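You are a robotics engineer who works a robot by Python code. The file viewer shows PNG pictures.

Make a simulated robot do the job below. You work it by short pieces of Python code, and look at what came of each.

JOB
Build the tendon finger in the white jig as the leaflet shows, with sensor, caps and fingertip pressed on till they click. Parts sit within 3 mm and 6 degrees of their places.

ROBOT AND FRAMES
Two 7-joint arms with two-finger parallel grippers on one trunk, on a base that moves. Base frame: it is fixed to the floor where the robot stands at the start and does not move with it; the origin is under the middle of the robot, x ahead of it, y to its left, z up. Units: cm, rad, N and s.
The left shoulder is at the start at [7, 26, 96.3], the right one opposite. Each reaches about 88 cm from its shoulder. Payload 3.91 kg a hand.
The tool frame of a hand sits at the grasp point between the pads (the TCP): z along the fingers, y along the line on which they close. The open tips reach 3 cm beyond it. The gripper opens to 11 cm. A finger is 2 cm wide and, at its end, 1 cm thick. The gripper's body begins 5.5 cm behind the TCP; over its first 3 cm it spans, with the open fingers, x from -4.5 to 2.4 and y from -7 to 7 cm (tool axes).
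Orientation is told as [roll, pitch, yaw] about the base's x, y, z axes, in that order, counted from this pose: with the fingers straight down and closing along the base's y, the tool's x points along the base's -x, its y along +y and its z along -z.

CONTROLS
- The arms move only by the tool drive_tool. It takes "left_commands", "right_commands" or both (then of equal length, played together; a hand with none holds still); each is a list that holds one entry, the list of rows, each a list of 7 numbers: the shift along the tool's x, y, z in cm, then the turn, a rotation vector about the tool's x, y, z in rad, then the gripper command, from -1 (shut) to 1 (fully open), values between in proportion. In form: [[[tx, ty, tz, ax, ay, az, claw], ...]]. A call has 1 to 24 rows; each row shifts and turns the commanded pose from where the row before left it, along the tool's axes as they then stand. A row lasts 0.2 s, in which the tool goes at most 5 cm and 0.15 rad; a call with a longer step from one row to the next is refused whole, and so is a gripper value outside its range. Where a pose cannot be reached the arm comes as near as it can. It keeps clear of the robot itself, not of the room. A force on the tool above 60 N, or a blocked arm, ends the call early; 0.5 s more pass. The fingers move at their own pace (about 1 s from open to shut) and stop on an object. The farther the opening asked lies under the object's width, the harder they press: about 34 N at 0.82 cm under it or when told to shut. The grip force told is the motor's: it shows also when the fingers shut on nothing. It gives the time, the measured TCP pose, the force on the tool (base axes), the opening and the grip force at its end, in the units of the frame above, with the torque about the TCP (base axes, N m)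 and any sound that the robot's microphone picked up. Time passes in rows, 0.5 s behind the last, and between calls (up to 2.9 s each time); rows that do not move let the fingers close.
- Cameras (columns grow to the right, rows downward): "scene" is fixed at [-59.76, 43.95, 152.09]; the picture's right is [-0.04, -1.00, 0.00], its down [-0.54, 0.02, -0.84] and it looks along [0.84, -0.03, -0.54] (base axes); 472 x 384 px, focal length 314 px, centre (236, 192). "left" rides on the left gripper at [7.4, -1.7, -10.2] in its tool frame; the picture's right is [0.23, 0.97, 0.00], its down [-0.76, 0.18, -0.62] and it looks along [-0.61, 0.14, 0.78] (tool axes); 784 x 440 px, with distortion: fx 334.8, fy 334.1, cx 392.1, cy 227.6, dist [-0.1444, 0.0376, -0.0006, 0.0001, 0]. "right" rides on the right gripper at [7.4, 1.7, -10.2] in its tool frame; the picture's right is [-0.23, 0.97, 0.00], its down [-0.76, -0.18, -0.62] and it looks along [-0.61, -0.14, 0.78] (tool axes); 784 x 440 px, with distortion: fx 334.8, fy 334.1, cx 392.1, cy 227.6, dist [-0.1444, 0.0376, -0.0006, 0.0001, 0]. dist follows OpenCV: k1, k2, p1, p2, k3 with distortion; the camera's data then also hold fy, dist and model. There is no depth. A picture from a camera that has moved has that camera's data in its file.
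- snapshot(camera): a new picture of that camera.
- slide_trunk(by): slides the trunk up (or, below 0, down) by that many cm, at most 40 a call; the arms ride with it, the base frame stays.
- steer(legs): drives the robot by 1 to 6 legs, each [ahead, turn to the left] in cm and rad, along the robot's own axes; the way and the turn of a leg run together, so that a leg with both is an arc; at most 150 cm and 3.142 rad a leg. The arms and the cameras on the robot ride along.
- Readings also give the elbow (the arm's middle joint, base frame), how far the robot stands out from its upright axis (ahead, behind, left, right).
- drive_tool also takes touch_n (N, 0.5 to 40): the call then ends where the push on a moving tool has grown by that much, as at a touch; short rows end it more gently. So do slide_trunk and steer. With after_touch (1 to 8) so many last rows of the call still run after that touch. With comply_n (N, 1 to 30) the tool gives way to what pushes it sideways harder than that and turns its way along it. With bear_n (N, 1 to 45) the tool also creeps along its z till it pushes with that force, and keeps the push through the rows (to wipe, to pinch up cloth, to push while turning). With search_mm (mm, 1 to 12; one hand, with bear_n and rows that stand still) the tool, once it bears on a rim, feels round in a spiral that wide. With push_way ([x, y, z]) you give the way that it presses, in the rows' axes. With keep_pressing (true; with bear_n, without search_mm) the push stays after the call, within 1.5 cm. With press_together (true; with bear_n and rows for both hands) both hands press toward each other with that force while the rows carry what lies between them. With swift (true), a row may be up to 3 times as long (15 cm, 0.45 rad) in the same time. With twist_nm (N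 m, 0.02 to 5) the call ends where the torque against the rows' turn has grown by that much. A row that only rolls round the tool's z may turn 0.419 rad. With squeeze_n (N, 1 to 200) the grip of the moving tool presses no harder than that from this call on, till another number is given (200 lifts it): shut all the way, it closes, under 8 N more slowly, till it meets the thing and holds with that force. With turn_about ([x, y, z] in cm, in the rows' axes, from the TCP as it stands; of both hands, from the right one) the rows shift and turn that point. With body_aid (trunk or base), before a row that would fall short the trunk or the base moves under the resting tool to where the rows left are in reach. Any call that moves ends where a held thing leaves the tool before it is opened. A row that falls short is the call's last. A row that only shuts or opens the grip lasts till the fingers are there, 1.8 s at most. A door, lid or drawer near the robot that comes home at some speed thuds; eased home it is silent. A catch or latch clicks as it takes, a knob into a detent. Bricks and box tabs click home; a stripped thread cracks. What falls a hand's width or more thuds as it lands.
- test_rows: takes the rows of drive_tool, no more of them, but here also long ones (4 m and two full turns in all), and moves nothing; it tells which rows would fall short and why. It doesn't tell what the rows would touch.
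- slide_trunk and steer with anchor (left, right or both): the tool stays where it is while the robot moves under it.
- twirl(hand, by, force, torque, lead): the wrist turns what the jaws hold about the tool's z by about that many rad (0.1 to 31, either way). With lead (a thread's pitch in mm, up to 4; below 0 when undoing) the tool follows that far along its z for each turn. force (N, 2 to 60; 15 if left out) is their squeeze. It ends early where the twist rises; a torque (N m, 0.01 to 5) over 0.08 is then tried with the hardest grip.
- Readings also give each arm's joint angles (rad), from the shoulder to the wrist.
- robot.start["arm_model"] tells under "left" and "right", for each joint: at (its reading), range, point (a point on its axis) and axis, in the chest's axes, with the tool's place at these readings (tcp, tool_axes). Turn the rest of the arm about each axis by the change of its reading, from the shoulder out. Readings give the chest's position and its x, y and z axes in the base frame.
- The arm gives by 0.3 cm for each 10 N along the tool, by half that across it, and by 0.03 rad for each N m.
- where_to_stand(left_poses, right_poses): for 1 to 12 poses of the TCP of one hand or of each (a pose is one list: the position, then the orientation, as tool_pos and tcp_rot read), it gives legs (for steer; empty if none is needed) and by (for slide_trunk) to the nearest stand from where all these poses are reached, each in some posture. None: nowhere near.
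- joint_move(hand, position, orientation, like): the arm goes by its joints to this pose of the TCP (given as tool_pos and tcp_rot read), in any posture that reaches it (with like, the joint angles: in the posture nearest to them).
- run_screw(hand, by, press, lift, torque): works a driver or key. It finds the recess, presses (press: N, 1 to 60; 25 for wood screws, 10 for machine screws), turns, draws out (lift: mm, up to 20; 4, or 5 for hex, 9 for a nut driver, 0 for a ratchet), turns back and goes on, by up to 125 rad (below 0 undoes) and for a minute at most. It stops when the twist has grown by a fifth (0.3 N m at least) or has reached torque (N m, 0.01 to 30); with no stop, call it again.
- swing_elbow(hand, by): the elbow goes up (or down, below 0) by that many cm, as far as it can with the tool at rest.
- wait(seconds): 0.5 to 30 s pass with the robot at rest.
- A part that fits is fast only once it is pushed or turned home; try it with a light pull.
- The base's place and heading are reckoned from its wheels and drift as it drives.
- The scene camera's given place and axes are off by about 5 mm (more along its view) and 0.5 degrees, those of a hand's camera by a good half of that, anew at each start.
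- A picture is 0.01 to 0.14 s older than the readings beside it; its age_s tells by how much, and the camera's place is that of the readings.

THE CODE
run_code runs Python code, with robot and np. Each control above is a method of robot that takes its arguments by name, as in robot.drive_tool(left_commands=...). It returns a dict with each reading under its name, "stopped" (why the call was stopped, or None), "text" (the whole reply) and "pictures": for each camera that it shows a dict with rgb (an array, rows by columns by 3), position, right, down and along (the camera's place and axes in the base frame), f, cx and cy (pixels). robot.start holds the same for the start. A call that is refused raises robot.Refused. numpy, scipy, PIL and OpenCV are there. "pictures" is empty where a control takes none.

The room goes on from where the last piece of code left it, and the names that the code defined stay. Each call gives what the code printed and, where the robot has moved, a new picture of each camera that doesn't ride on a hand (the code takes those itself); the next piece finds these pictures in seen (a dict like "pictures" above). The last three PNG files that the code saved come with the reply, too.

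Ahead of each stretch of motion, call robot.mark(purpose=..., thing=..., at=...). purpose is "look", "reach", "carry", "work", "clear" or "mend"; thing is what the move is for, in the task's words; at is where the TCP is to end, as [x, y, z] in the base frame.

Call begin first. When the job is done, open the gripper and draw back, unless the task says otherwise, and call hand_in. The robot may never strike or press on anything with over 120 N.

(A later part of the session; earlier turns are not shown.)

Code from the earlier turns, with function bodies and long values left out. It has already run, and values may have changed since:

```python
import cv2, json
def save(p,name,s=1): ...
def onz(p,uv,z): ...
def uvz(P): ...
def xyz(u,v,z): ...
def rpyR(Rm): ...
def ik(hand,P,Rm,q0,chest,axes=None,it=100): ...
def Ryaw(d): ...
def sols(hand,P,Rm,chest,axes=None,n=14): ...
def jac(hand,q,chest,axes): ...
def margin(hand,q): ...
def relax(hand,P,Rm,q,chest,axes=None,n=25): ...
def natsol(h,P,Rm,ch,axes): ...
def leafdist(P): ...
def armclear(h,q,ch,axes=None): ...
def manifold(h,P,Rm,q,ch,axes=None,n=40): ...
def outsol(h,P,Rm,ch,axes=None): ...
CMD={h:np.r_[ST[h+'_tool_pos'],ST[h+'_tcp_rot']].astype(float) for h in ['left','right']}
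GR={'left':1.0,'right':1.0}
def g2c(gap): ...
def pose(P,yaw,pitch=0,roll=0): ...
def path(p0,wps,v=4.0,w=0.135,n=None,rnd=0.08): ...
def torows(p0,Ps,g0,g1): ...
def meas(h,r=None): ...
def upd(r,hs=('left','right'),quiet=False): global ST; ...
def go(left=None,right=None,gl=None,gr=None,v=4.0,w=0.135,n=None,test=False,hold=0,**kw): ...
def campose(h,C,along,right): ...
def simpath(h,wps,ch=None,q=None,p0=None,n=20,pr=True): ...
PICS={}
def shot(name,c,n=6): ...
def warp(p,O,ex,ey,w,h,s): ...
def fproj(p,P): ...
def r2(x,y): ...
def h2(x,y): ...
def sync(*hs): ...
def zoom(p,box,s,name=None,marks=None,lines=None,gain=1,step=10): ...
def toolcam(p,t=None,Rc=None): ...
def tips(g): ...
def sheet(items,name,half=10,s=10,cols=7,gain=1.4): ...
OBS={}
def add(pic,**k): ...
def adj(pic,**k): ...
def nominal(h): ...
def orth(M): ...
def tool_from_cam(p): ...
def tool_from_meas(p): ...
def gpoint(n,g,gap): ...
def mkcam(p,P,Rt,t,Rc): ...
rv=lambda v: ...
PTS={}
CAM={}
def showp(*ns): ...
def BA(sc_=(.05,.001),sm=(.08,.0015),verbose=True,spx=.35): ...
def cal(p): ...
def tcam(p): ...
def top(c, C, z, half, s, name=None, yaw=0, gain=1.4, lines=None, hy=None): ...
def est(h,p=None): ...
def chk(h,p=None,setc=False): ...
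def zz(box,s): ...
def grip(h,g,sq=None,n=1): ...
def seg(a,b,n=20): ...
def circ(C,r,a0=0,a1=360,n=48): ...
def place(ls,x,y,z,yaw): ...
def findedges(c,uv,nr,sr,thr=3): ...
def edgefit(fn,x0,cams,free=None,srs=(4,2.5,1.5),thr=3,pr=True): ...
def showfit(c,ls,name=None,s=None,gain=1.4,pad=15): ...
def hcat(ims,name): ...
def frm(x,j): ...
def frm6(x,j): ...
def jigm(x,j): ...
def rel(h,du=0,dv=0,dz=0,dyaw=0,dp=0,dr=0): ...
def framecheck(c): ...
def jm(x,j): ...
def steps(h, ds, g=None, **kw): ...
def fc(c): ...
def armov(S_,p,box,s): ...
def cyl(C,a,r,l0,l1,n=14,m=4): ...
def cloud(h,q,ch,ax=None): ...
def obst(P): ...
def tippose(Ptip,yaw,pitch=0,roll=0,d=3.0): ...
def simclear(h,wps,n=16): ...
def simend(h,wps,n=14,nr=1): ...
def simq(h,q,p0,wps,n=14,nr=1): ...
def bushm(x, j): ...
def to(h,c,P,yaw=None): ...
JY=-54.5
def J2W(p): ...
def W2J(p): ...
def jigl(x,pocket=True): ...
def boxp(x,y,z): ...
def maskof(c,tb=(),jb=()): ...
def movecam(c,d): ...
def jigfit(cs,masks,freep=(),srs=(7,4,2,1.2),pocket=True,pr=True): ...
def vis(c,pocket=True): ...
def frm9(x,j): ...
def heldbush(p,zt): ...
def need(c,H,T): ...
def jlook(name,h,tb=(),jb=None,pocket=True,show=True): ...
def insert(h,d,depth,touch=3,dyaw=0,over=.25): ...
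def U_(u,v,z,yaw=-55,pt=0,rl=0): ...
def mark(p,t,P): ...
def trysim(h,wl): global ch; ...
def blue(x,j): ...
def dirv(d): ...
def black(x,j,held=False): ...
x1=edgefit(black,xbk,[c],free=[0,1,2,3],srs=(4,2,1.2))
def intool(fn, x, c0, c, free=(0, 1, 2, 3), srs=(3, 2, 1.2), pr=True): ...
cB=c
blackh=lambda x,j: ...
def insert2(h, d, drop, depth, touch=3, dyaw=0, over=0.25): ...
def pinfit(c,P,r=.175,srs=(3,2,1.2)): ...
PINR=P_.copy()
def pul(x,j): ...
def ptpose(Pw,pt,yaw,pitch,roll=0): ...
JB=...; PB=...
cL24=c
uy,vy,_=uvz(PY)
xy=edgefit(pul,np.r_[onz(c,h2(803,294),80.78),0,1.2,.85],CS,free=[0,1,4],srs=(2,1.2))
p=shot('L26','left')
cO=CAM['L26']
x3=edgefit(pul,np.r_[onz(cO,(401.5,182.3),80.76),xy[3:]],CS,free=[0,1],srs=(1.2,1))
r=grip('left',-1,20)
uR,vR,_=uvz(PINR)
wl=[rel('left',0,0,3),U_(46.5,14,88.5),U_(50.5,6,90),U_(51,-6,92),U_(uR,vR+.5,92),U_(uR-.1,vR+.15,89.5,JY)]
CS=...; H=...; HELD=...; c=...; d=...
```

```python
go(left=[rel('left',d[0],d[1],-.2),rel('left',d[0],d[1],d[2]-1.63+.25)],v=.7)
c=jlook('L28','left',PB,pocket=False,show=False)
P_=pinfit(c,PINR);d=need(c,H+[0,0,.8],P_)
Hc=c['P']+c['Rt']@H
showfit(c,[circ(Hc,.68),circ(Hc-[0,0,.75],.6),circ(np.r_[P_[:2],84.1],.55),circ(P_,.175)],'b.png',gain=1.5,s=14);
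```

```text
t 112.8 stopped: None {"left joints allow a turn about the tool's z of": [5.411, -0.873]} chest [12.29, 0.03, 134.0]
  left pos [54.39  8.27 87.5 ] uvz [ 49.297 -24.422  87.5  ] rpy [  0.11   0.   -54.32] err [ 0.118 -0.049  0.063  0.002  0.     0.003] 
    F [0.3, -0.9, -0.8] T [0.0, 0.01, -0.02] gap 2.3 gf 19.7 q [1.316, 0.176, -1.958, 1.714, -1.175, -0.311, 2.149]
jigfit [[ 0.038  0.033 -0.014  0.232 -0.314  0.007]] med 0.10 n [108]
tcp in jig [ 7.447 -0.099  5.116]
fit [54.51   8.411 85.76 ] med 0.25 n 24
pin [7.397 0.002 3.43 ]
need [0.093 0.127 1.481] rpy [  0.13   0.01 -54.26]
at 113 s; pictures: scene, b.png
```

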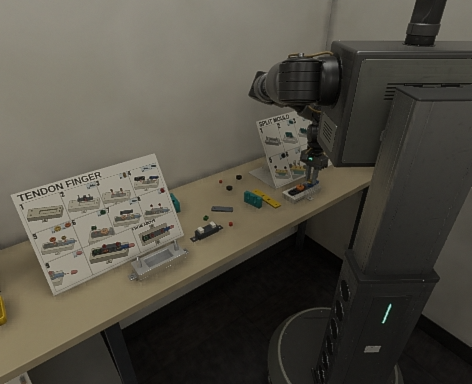

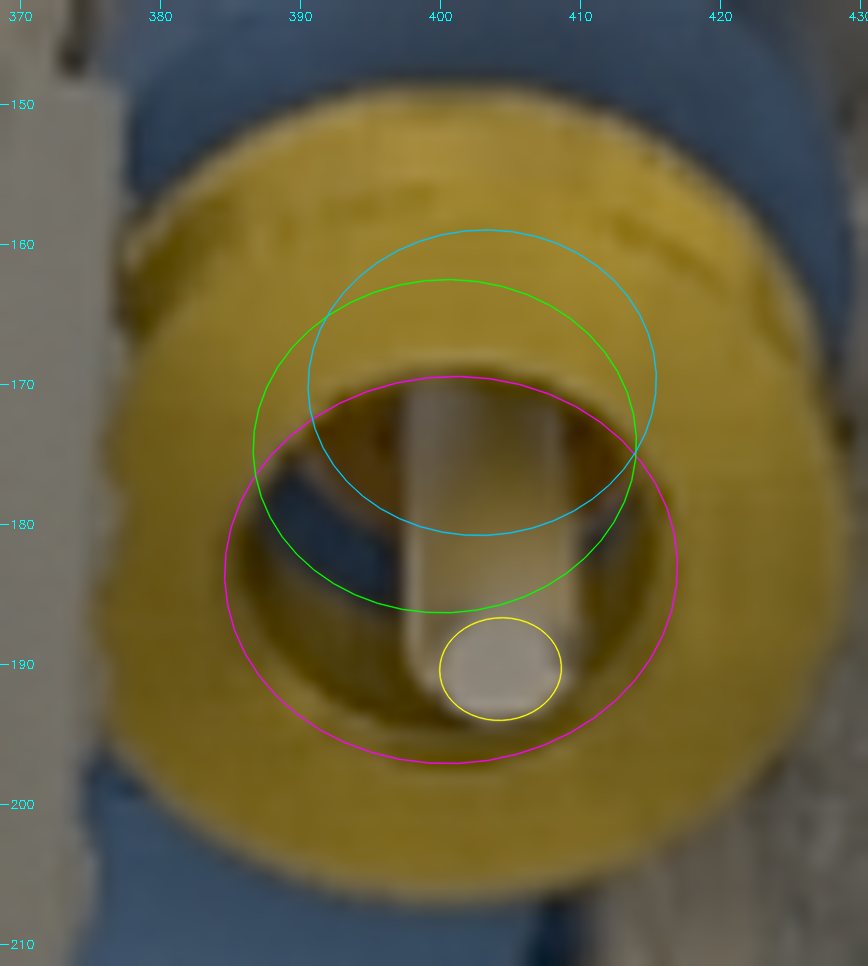

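```python
r=steps('left',[(.08,.11,0),(0,0,-.1),(0,0,-.15),(0,0,-.2),(0,0,-.25),(0,0,-.2),(0,0,-.15),(0,0,-.12),(0,0,-.12),(0,0,-.12)],touch_n=3)
c=jlook('L29','left',PB,pocket=False)
P_=pinfit(c,PINR);d=need(c,H+[0,0,.8],P_)
hcat([zoom(PICS['L25'],(675,62,750,128),10,gain=1.4),top(CAM['L0'],PTS['chip'],81.25,2,150)],'b.png')
```

```text
t 114.3 stopped: stopped in row 5 (left hand): the force on the tool changed by as much as was asked; the commanded pose now lies on the row's line, as far along as the tool got {"left joints allow a turn about the tool's z of": [5.411, -0.873], 'stopped in row 5 (left hand)': "the force on the tool changed by as much as was asked; the commanded pose now lies on the row's line, as far along as the tool got"} chest [12.28, 0.02, 133.99]
  left pos [54.23  8.47 87.41] uvz [ 49.281 -24.167  87.41 ] rpy [  0.11   0.   -54.32] err [-0.044  0.015  1.383  0.002  0.     0.003] 
    F [-0.1, 0.5, 0.5] T [-0.03, 0.0, 0.02] gap 2.3 gf 19.6 q [1.312, 0.182, -1.958, 1.719, -1.175, -0.316, 2.149]
jigfit [[ 0.124  0.048 -0.087  0.184 -0.294  0.323]] med 0.11 n [112]
tcp in jig [ 7.193 -0.113  5.014]
fit [54.508  8.4   85.76 ] med 0.20 n 24
pin [ 7.404 -0.006  3.43 ]
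need [ 0.101 -0.131  1.583] rpy [  0.14  -0.03 -54.31]
at 114 s; pictures: scene, a.png, b.png
```

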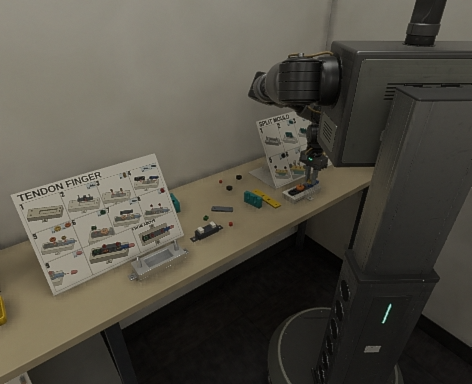

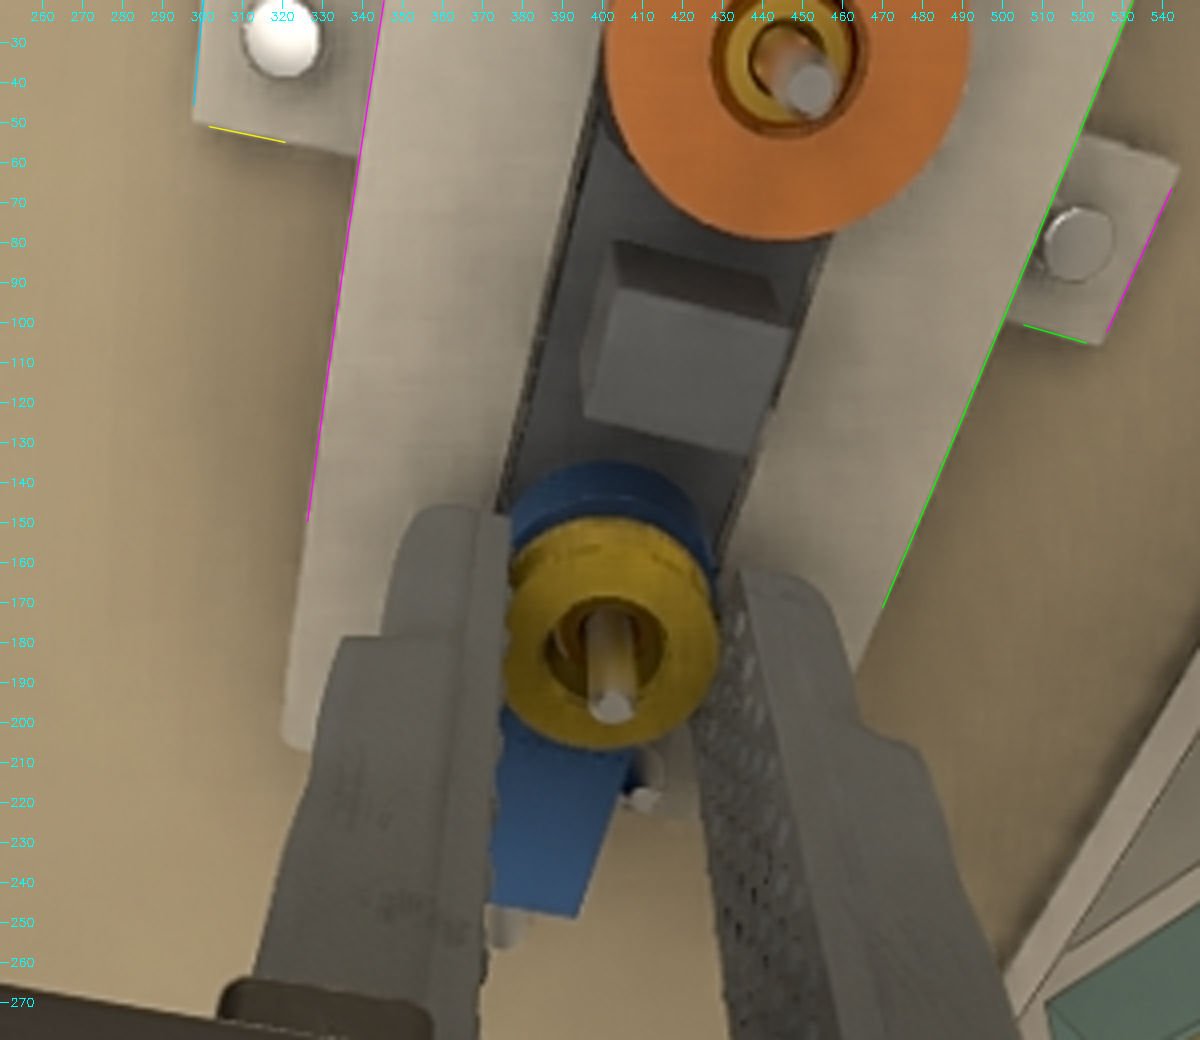

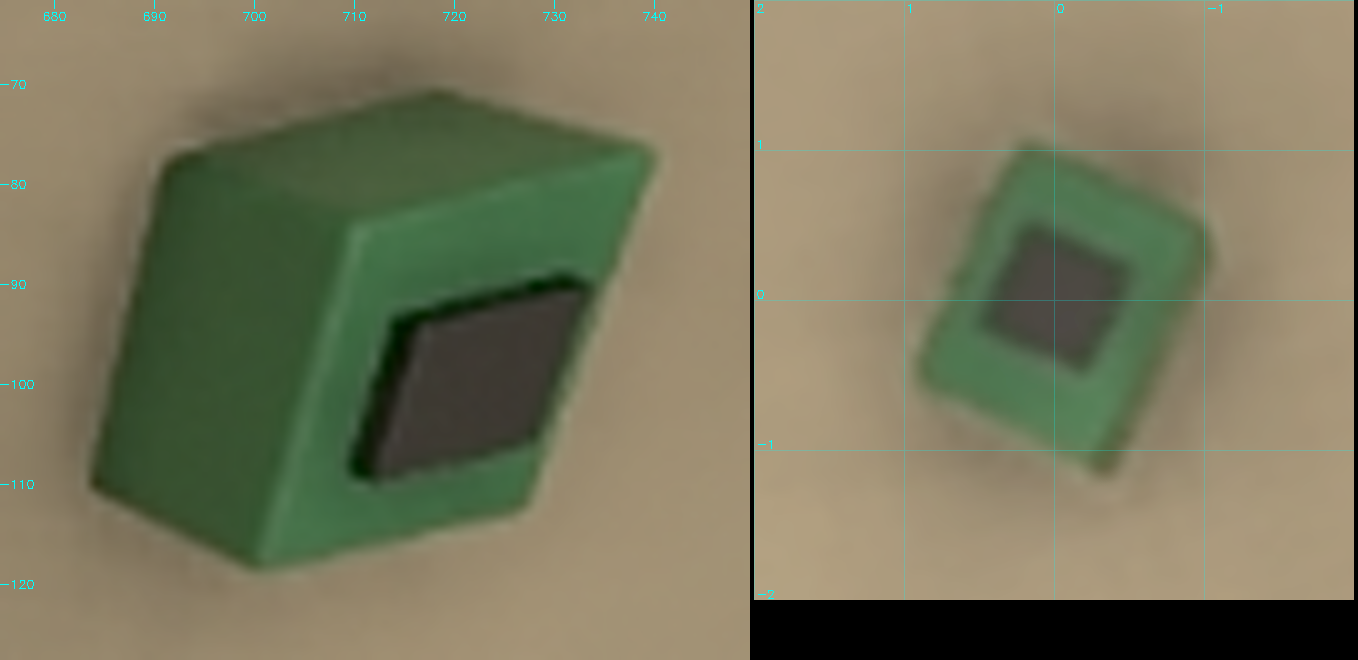

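```python
r=steps('left',[(.035,-.04,0.02),(.035,-.04,0),(0,0,-.08),(0,0,-.12),(0,0,-.2),(0,0,-.25),(0,0,-.2),(0,0,-.12),(0,0,-.12),(0,0,-.12)],touch_n=3.5)
c=jlook('L30','left',PB,pocket=False)
P_=pinfit(c,PINR);d=need(c,H+[0,0,.8],P_)
```

```text
t 116.8 stopped: stopped in row 10 (left hand): the force on the tool changed by as much as was asked; the commanded pose now lies on the row's line, as far along as the tool got {"left joints allow a turn about the tool's z of": [5.236, -0.873], 'stopped in row 10 (left hand)': "the force on the tool changed by as much as was asked; the commanded pose now lies on the row's line, as far along as the tool got"} chest [12.28, 0.03, 134.0]
  left pos [54.53  8.5  86.5 ] uvz [ 49.544 -24.314  86.5  ] rpy [  0.11   0.   -54.32] err [0.252 0.064 0.259 0.002 0.    0.003] 
    F [-0.7, -0.3, -0.7] T [0.01, 0.01, 0.03] gap 2.3 gf 19.6 q [1.297, 0.176, -1.963, 1.689, -1.162, -0.321, 2.124]
jigfit [[ 0.045  0.008 -0.005  0.181 -0.141 -0.062]] med 0.13 n [107]
tcp in jig [ 7.387 -0.019  4.172]
fit [54.509  8.41  85.76 ] med 0.21 n 24
pin [7.396 0.    3.43 ]
need [0.013 0.07  2.425] rpy [  0.11  -0.04 -54.27]
at 117 s; pictures: scene, a.png
```

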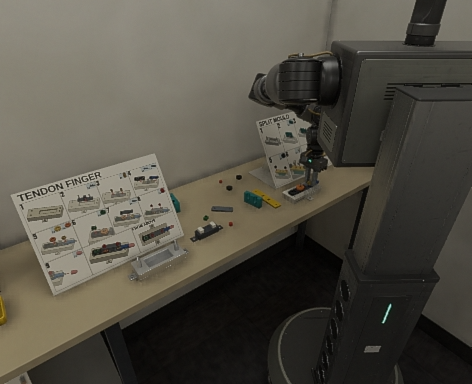

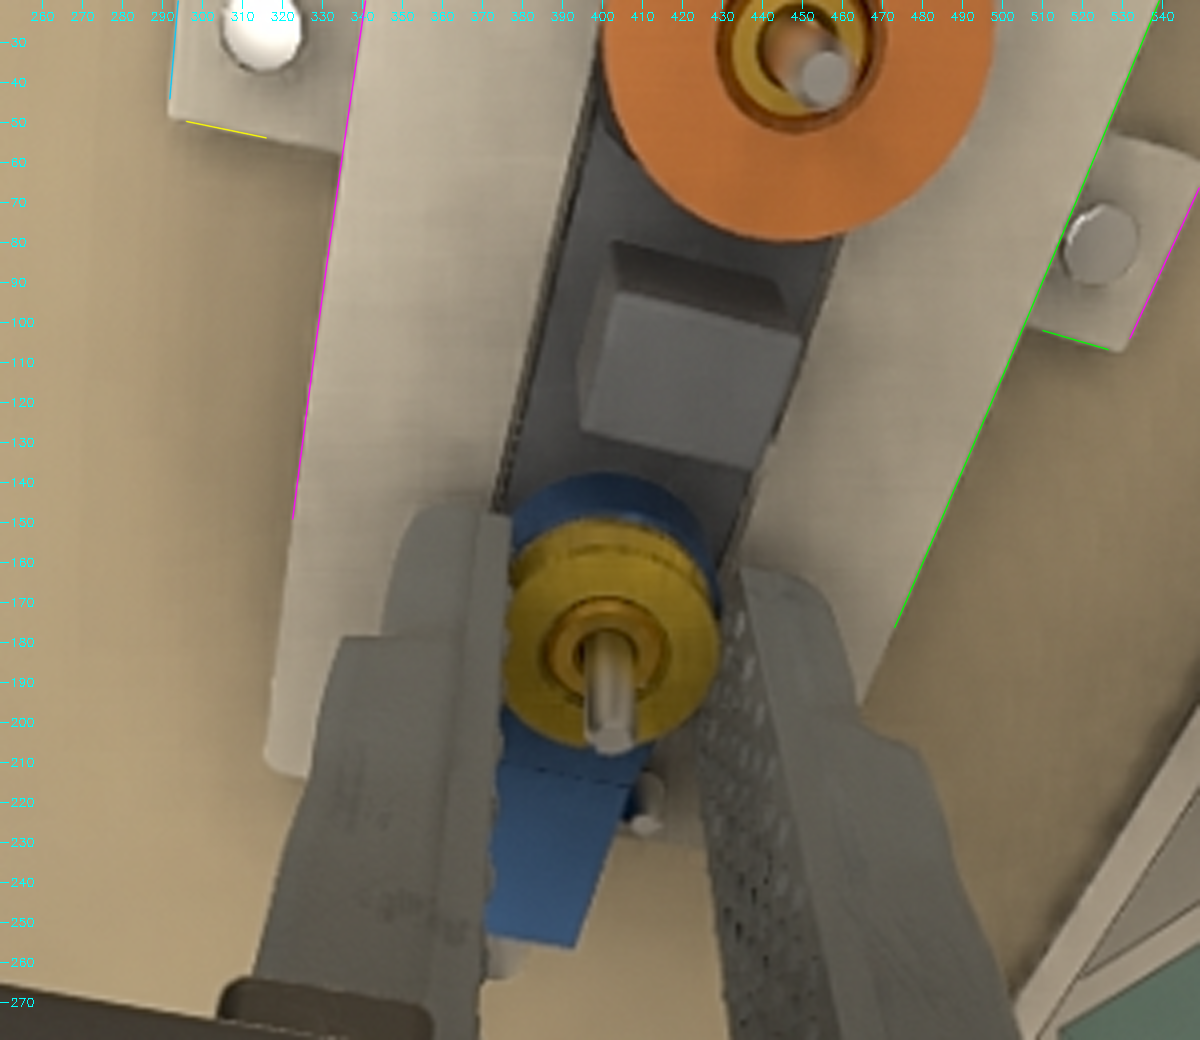

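```python
PINR=P_.copy();cL30=c
mark('clear','yellow pulley',rel('left',0,0,5))
grip('left',g2c(3.5))
us,vs,_=uvz(PTS['chip'])
wl=[rel('left',0,0,5),U_(51.5,-7,92,-50),U_(us-1,vs-4,91,-28),U_(us,vs,87.3,-24)]
if trysim('left',wl):
    mark('reach','green sensor',xyz(us,vs,83.75))
    n=len(path(CMD['left'],wl))
    go(left=wl,gl=[g2c(3.5)]*4+[g2c(2.7)]*(n-4))
    p=shot('L31','left');chk('left',p);save(p,'a.png',2)
hcat([top(cL24,J2W((-2.4,0,0)),83.23,1.8,200,yaw=JY,gain=2.2),top(cB,x1[:3]+3.8*dirv(x1[3]),x1[2],1.8,200,yaw=x1[3]+180,gain=2.0)],'b.png')
print(W2J(cL24['position']),cB['position']-x1[:3])
```

```text
t 117.3 stopped: None {'left_mean force': [-0.31, -0.09, 0.07], 'right_mean force': [0.12, -0.45, -0.57], "left joints allow a turn about the tool's z of": [5.236, -0.873]} chest [12.29, 0.03, 134.0]
  left pos [54.56  8.5  86.48] uvz [ 49.568 -24.332  86.48 ] rpy [  0.11   0.   -54.32] err [ 0.117  0.102 -0.027  0.002  0.     0.003] 
    F [0.1, 0.8, -0.1] T [-0.02, 0.02, -0.02] gap 3.51 gf 0.1 q [1.297, 0.176, -1.963, 1.688, -1.162, -0.321, 2.124]
[ 0.94  1.52 -1.84  2.04 -0.74 -0.39  1.5 ] (0.0, array([ 6.5,  7. , 12.1, 16.3]), 0.09)
15 rows; every row is in reach
t 120.9 stopped: None {"left joints allow a turn about the tool's z of": [4.363, -1.396]} chest [12.26, 0.04, 134.01]
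  left pos [34.88 52.36 87.29] uvz [58.604 22.884 87.29 ] rpy [  0.17  -0.29 -24.06] err [-0.317  0.27  -0.01   0.003 -0.005 -0.001] 
    F [0.2, -0.5, -0.2] T [0.03, 0.02, -0.02] gap 2.72 gf 0.0 q [1.211, 1.529, -2.129, 2.044, -0.71, -0.386, 1.494]
est left [34.874 52.334 87.356] [58.585 22.866 87.356] [  0.09  -0.26 -24.08] minus cmd [-0.323  0.244  0.056] [ 0.09 -0.26 -0.08]
[-5.455 -2.011 13.873] [ 8.161  1.865 12.032]
at 121 s; pictures: scene, a.png, b.png
```

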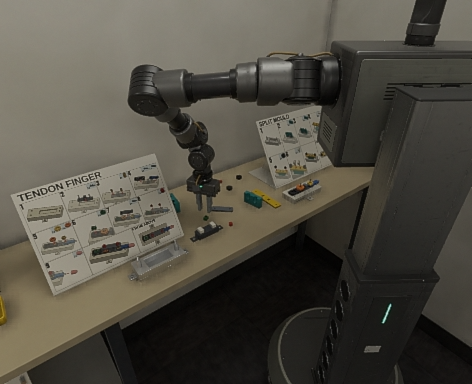

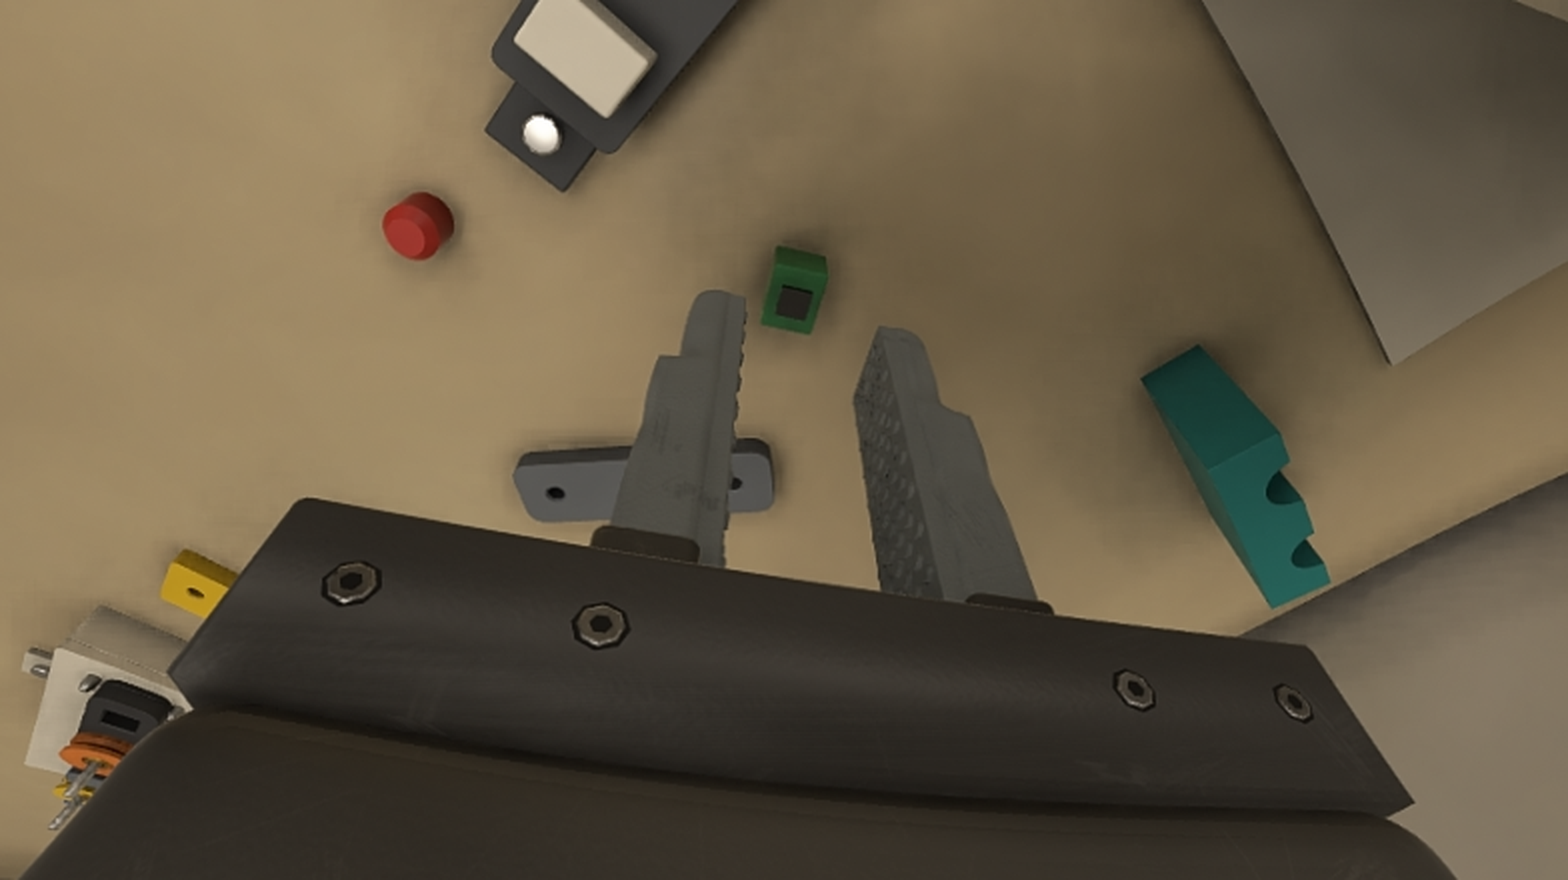

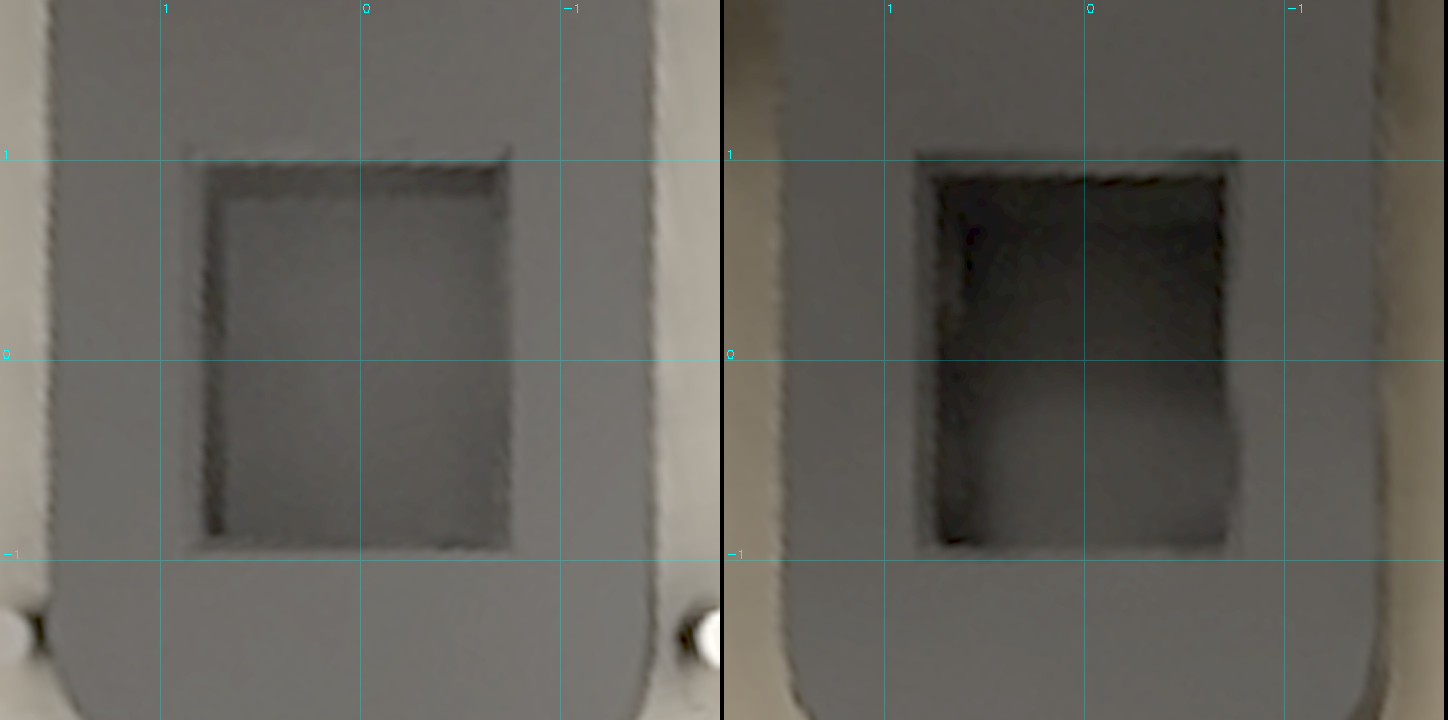

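```python
adj('L25',cap1=(24,15));adj('L26',cap1=(17,8))
add('L31',chip=h2(794.5,304),ch1=h2(556,494),hs=h2(541,134),cap1=h2(407,240),yh1=h2(195.5,591.5),sF=h2(39,668))
sheet([(b,PICS['L31'],OBS['L31',b]) for b in('chip','ch1','hs','cap1','yh1','sF')],'c.png',half=16,s=7,cols=6)
OBS.pop(('L31','sF'))
BA(sc_=(.1,.001),sm=(.09,.0012),verbose=False);showp('cap1','chip','ch1');c=CAM['L31'];print(c['P'])
def sens(x,j):
    a,b,h=x[4:7];cp=place([np.array([CS[j]['position']-x[:3]])],0,0,0,-x[3])[0][0];ls=[]
    for s in(-1,1):
        ls.append(seg((s*a,-b+.15,0 if s*cp[0]>a else h),(s*a,b-.15,0 if s*cp[0]>a else h),14))
        if not HELD:ls.append(seg((-a+.15,s*b,0 if s*cp[1]>b else h),(a-.15,s*b,0 if s*cp[1]>b else h),14))
    return place(ls,*x[:4])
HELD=False;CS=[c,CAM['L25'],CAM['L3'],CAM['L1']]
xs=edgefit(sens,np.r_[PTS['chip'][:2],80.0,-24,.86,.69,1.27],CS,srs=(2,1.2))
hcat([showfit(CS[j],sens(xs,j),s=6,pad=8) for j in range(4)],'a.png')
```

```text
cost 163.0 dof 294
cap1 [31.463 42.796 81.145] [50.32  17.01  81.145] [0.042 0.037 0.062]
chip [35.215 52.093 81.4  ] [58.726 22.473 81.4  ] [0.037 0.036 0.052]
ch1 [40.782 42.937 80.733] [58.035 11.78  80.733] [0.037 0.036 0.049]
[34.872 52.294 87.349]
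fit [ 35.216  52.079  79.983 -25.2     0.895   0.698   1.2  ] med 0.12 n 224
at 121 s; pictures: c.png, a.png
```

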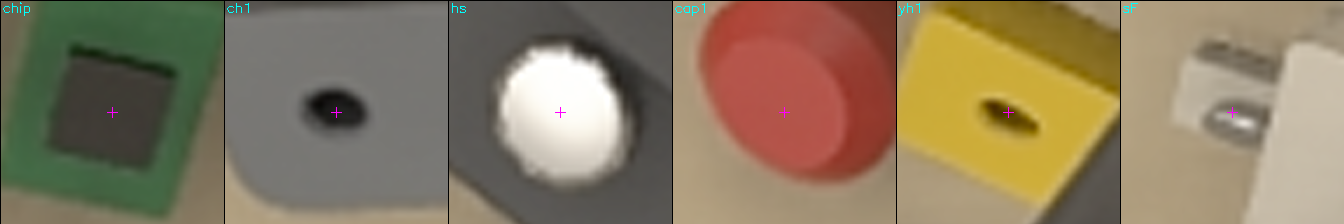

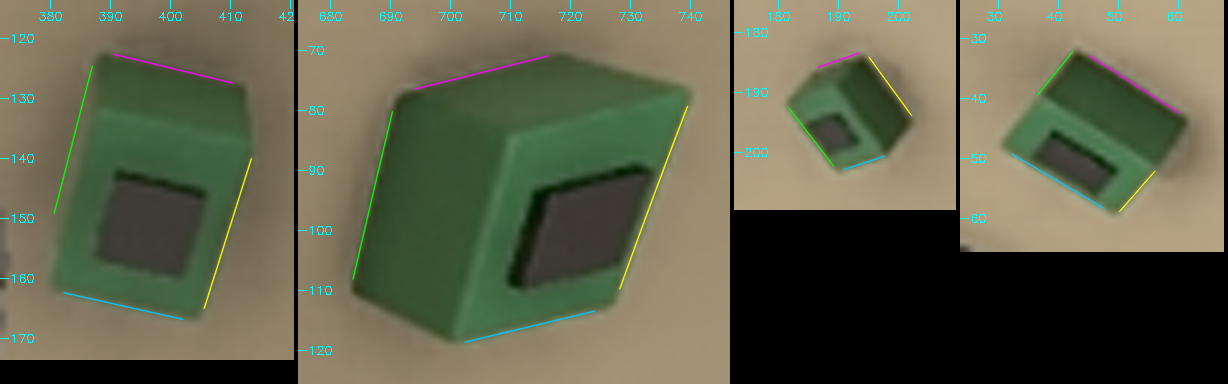

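```python
go(left=[to('left',c,[xs[0],xs[1],83.68],xs[3])],v=1.4)
p=shot('L32','left');chk('left',p);cS=cal(p);CS=[cS]
x4=edgefit(sens,xs,CS,free=[0,1,3],srs=(3,2,1.2));print(cS['Rt'].T@(x4[:3]-cS['P']))
showfit(cS,sens(x4,0),'a.png',s=7,pad=40)
pts=['chip','ch1','hs','cap1'];uvs=fproj(cS,[PTS[k] for k in pts]);print(uvs)
sheet([(b,p,uv) for b,uv in zip(pts,uvs)],'b.png',half=16,s=10,cols=4)
```

```text
t 122.0 stopped: None {"left joints allow a turn about the tool's z of": [4.538, -1.396]} chest [12.29, 0.06, 134.0]
  left pos [35.37 51.85 83.5 ] uvz [58.713 22.186 83.5  ] rpy [  0.06  -0.23 -24.92] err [-0.171 -0.025 -0.131  0.001 -0.004  0.004] 
    F [-1.0, -0.2, 0.7] T [-0.01, 0.0, 0.02] gap 2.72 gf 0.0 q [1.121, 1.426, -2.162, 1.95, -0.576, -0.386, 1.47]
est left [35.348 51.892 83.525] [58.719 22.232 83.525] [  0.05  -0.2  -24.93] minus cmd [-0.193  0.017 -0.106] [ 0.05 -0.2   0.19]
fit [ 35.163  52.114  79.983 -25.613   0.895   0.698   1.2  ] med 0.30 n 56
[0.274 0.12  3.541]
[[405.526 181.421]
 [265.946 285.911]
 [243.896  78.821]
 [165.39  144.665]]
at 122 s; pictures: scene, a.png, b.png
```

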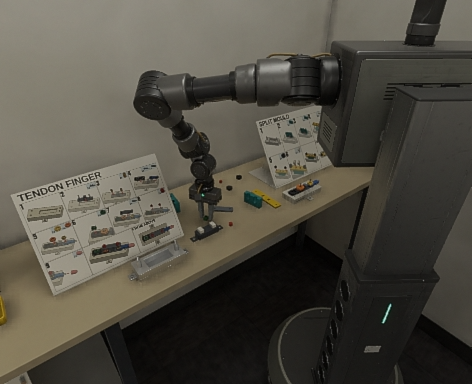

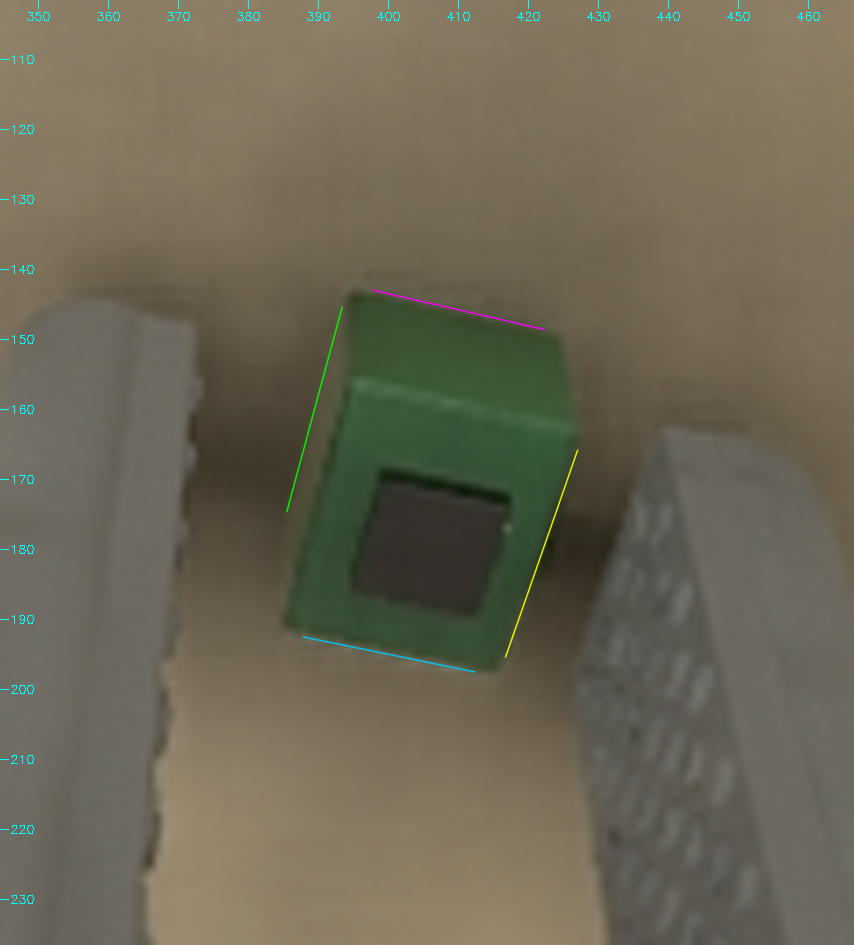

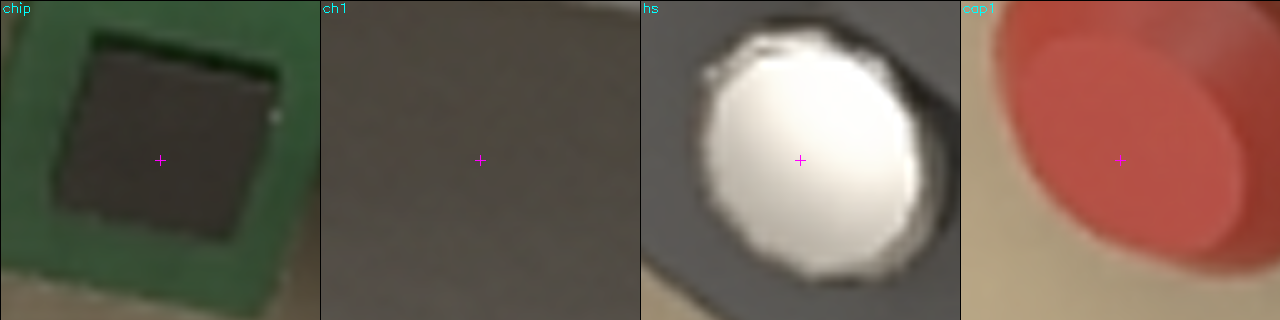

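```python
add('L32',chip=uvs[0]+[.5,-1.2],hs=uvs[2]+[1.0,-.3],cap1=uvs[3]+[.8,-1.7])
BA(sc_=(.1,.001),sm=(.09,.0012),verbose=False);cS=CAM['L32'];print(cS['P'],PTS['chip']);CS=[cS]
x4=edgefit(sens,xs,CS,free=[0,1,3],srs=(1.2,1));print(cS['Rt'].T@(x4[:3]-cS['P']),cS['Rt'].T@(PTS['chip']-cS['P']))
```

```text
cost 167.4 dof 306
[35.379 51.878 83.561] [35.235 52.102 81.372]
fit [ 35.211  52.1    79.983 -25.686   0.895   0.698   1.2  ] med 0.26 n 56
[0.258 0.127 3.578] [0.233 0.14  2.188]
at 122 s; pictures: none, as the robot has not moved
```

```python
dd=uvz(cS['Rt']@[.17,.09,-.13])
r=steps('left',[tuple(dd/2),tuple(dd/2),(0,0,0)],g=[GR['left'],GR['left'],-1],squeeze_n=200)
p=shot('L33','left');cS=cal(p)
pts=['hs','cap1'];uvs=fproj(cS,[PTS[k] for k in pts])
def track(pa,uva,pb,uvb,half=14):
    A=cv2.getRectSubPix(cv2.cvtColor(pa['rgb'],cv2.COLOR_RGB2GRAY).astype(np.float32),(2*half+1,2*half+1),tuple(map(float,uva)))
    B=cv2.cvtColor(pb['rgb'],cv2.COLOR_RGB2GRAY).astype(np.float32)
    M=np.array([[1,0,uvb[0]-half],[0,1,uvb[1]-half]],np.float32)
    cc_,M=cv2.findTransformECC(A,B,M,cv2.MOTION_TRANSLATION,(3,100,1e-5),None,3)
    cc_,M=cv2.findTransformECC(A,B,M,cv2.MOTION_AFFINE,(3,100,1e-5),None,1)
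    return M@[half,half,1],cc_
for b,uv in zip(pts,uvs):
    u_,q_=track(PICS['L32'],OBS['L32',b],p,uv,half=18);print(b,u_,q_);add('L33',**{b:u_})
BA(sc_=(.1,.001),sm=(.09,.0012),verbose=False);cS=CAM['L33'];print(cS['P'],CAM['L32']['P']);CS=[cS];HELD=True
zoom(p,(350,115,460,225),8,'a.png',gain=1.6);
```

```text
t 123.3 stopped: None {"left joints allow a turn about the tool's z of": [4.363, -1.396]} chest [12.28, 0.06, 134.0]
  left pos [35.13 52.08 83.75] uvz [58.649 22.512 83.75 ] rpy [  0.06  -0.29 -24.92] err [-0.294  0.052 -0.011  0.001 -0.005  0.004] 
    F [0.2, -0.3, 0.2] T [-0.03, 0.0, 0.03] gap 1.28 gf 34.2 q [1.121, 1.435, -2.162, 1.953, -0.578, -0.386, 1.464]
hs [245.076  82.385] 0.9978698540636829
cap1 [167.528 145.552] 0.9975699079701127
cost 171.4 dof 316
[35.195 52.032 83.742] [35.369 51.881 83.568]
at 123 s; pictures: scene, a.png
```

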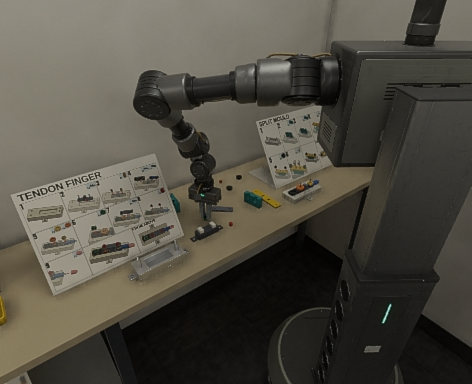

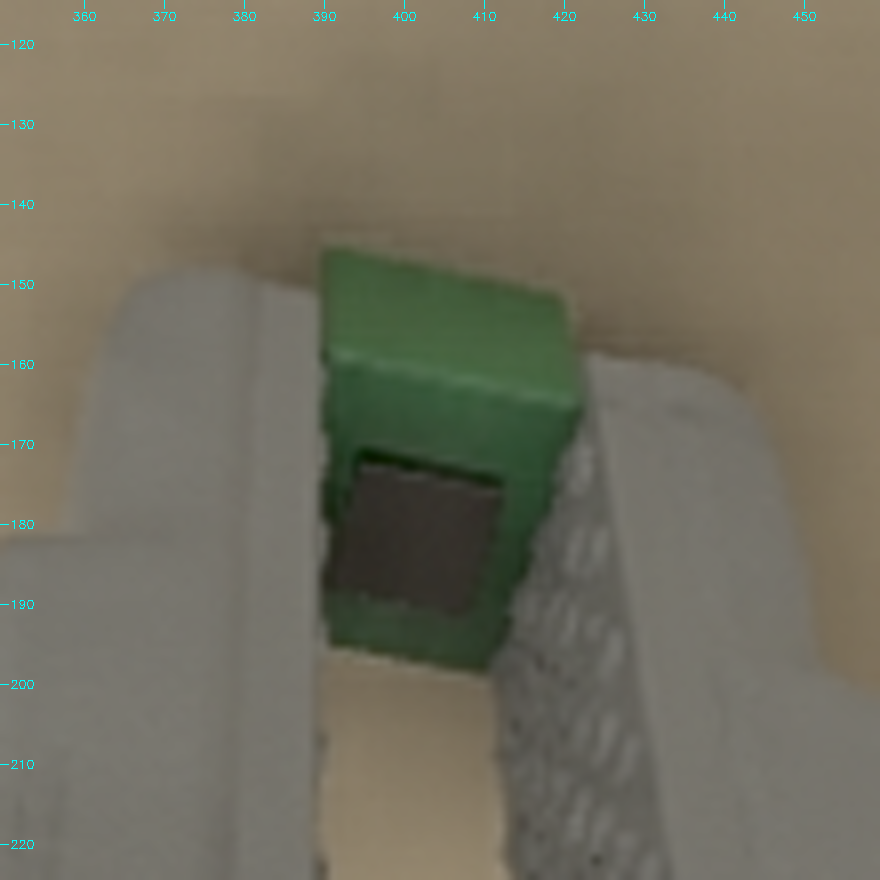

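```python
SK=J2W((-2.34,.05,.9));uk,vk,_=uvz(SK)
wl=[rel('left',0,0,5),U_(56,16,91.5,-28),U_(51,-6,92,-50),U_(uk,vk,90.5,JY),U_(uk+.1,vk-.1,87.5,JY)]
if trysim('left',wl):
    mark('carry','green sensor into the socket of the black link',xyz(uk,vk,86.4))
    go(left=wl)
    SB=[boxp((-1.1,1.1),(-.8,.8),(2.3,3.9))];JB=JB+[boxp((-.3,3.1),(-1.7,1.7),(0,1.9))]
    c=jlook('L34','left',SB,pocket=False)
    def sensh(x,j): return sens(x,j)+place([seg((x[4],x[5],.15),(x[4],x[5],.7),10)],*x[:4])
    y,H,dy,cc=intool(sensh,np.r_[cS['P'][:2]+[-.03,.02],79.985,np.degrees(rpyR(cS['Rt'])[2]),xs[4:]],cS,c,free=(0,1,3),srs=(2,1.2));showfit(cc,sensh(y,0),'b.png',gain=1.6,pad=30)
    d=need(c,H,SK)
```

```text
[ 1.37  0.35 -2.12  2.   -1.07 -0.43  2.22] (0.0, array([ 5. ,  6.9, 11.9, 16.4]), 0.13)
14 rows; every row is in reach
t 126.6 stopped: None {"left joints allow a turn about the tool's z of": [5.236, -0.873]} chest [12.36, -0.1, 133.78]
  left pos [49.23 16.33 87.19] uvz [ 49.693 -14.86   87.19 ] rpy [ -0.34  -0.06 -54.03] err [ 0.195 -0.011 -0.31  -0.006 -0.001  0.008] 
    F [-0.4, 0.6, 0.5] T [-0.03, 0.03, 0.01] gap 1.28 gf 34.0 q [1.288, 0.394, -1.998, 1.99, -1.169, -0.449, 2.187]
jigfit [[ 0.035  0.069  0.045  0.185 -0.11   0.12 ]] med 0.15 n [122]
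tcp in jig [-2.152  0.296  4.896]
fit [ 35.288  52.239  79.985 -26.858   0.895   0.698   1.2  ] med 0.25 n 37
in tool [0.019 0.223 3.758] yaw off -1.9556515144360276
need [-0.452  0.167 -0.238] rpy [ -0.28  -0.06 -54.05]
at 127 s; pictures: scene, a.png, b.png
```

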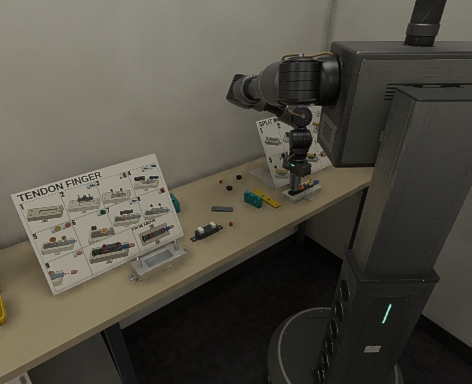

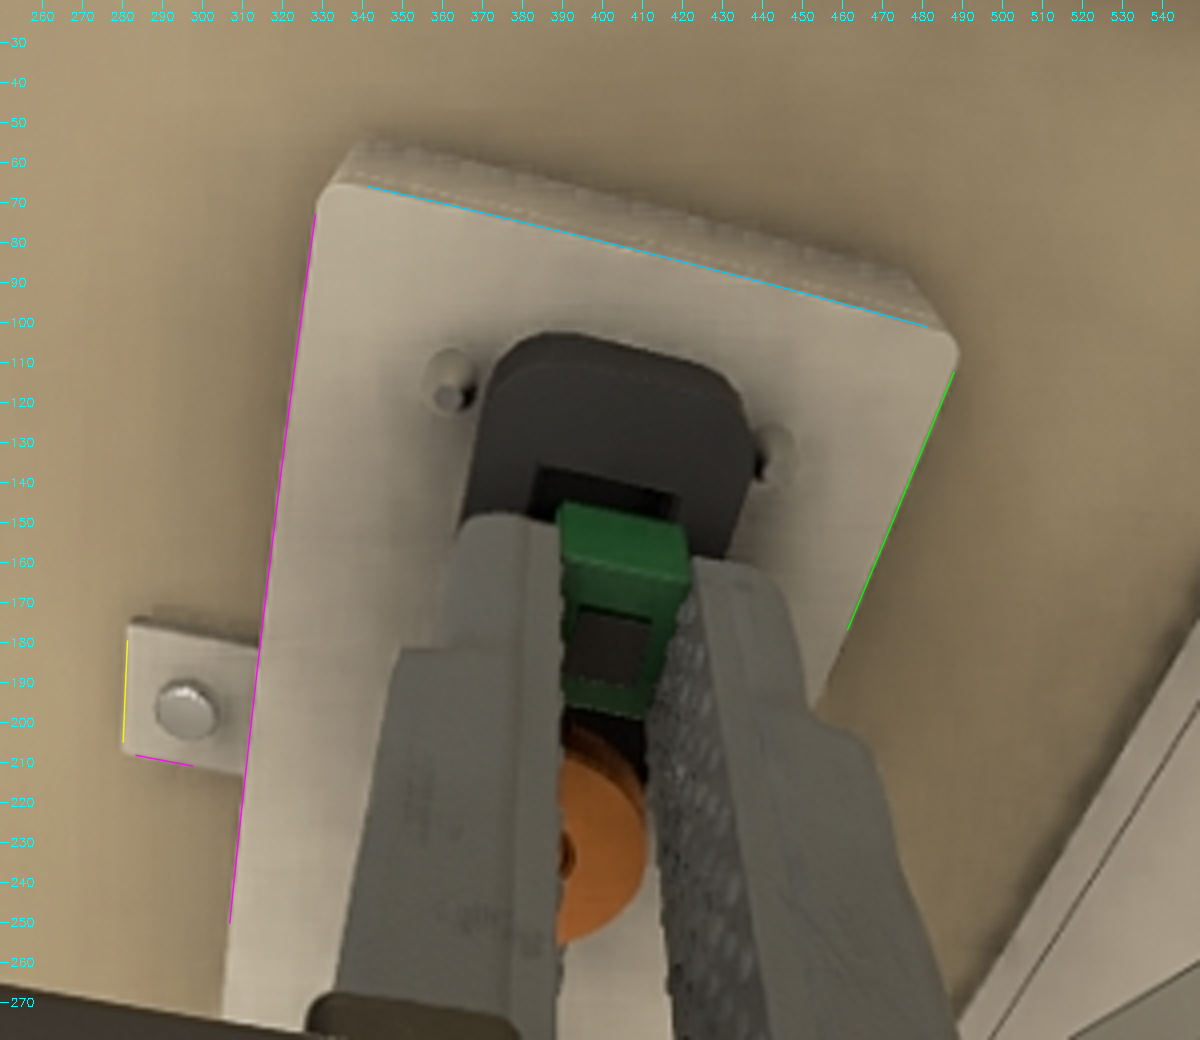

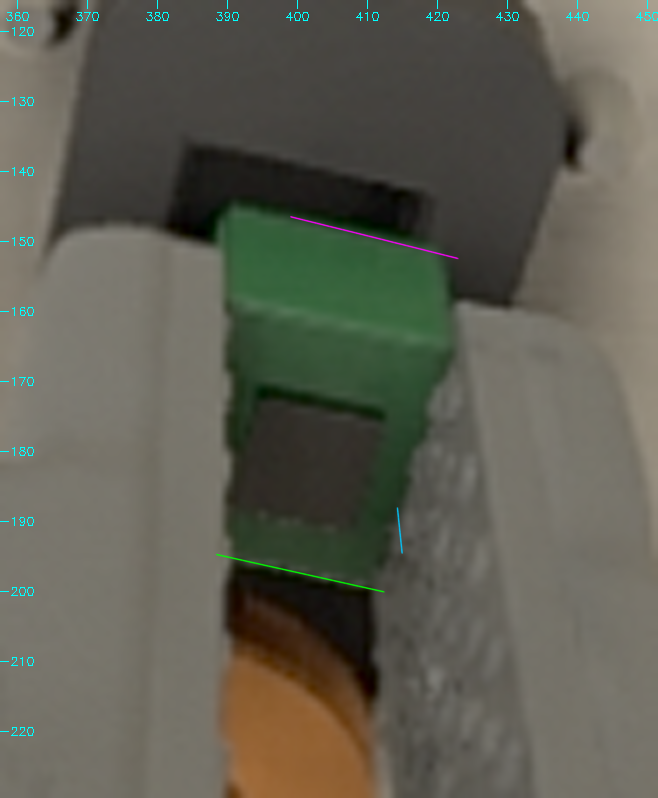

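```python
def sensh(x,j): return sens(x,j)+place([seg((-x[4],x[5],.15),(-x[4],x[5],.7),10)],*x[:4])
y,H,dy,cc=intool(sensh,np.r_[cS['P'][:2]+[-.03,.02],79.985,np.degrees(rpyR(cS['Rt'])[2]),xs[4:]],cS,c,free=(0,1),srs=(2,1.2))
print(onz(tcam(c),[(389.3,144.8),(420,151.5)],3.76))
def sock(x,j): return place([seg((-1.0,-.7,0),(-1.0,.7,0),16),seg((-1.4,1.51,0),(0.3,1.51,0),16),seg((-1.4,-1.51,-.5),(-.2,-1.51,-.5),16)],*x[:4])
xk=edgefit(sock,np.r_[SK,JY],[c],free=[0,1],srs=(2,1.2));print(W2J(xk[:3]),W2J(onz(c,[(383.5,134.9),(420.2,142.8)],SK[2])))
d=need(c,H,xk[:3])
sq=place([np.array([[-1.01,-.83,0],[-1.01,.83,0],[1.01,.83,0],[1.01,-.83,0],[-1.01,-.83,0]])],*xk)
hcat([showfit(cc,sensh(y,0),gain=1.8,pad=20,s=8),showfit(c,sock(xk,0)+sq,gain=2,s=8)],'a.png')
```

```text
fit [ 35.178  52.022  79.985 -24.903   0.895   0.698   1.2  ] med 0.17 n 35
in tool [ 0.027 -0.02   3.757] yaw off 0.0
[[ 0.91  -0.723  3.76 ]
 [ 0.905  0.664  3.76 ]]
fit [ 48.904  16.357  83.23  -54.5  ] med 0.11 n 44
[-2.328  0.052  0.9  ] [[-3.341 -0.781  0.9  ]
 [-3.362  0.871  0.9  ]]
need [-0.207  0.152 -0.239] rpy [ -0.28  -0.06 -54.05]
at 127 s; pictures: a.png
```

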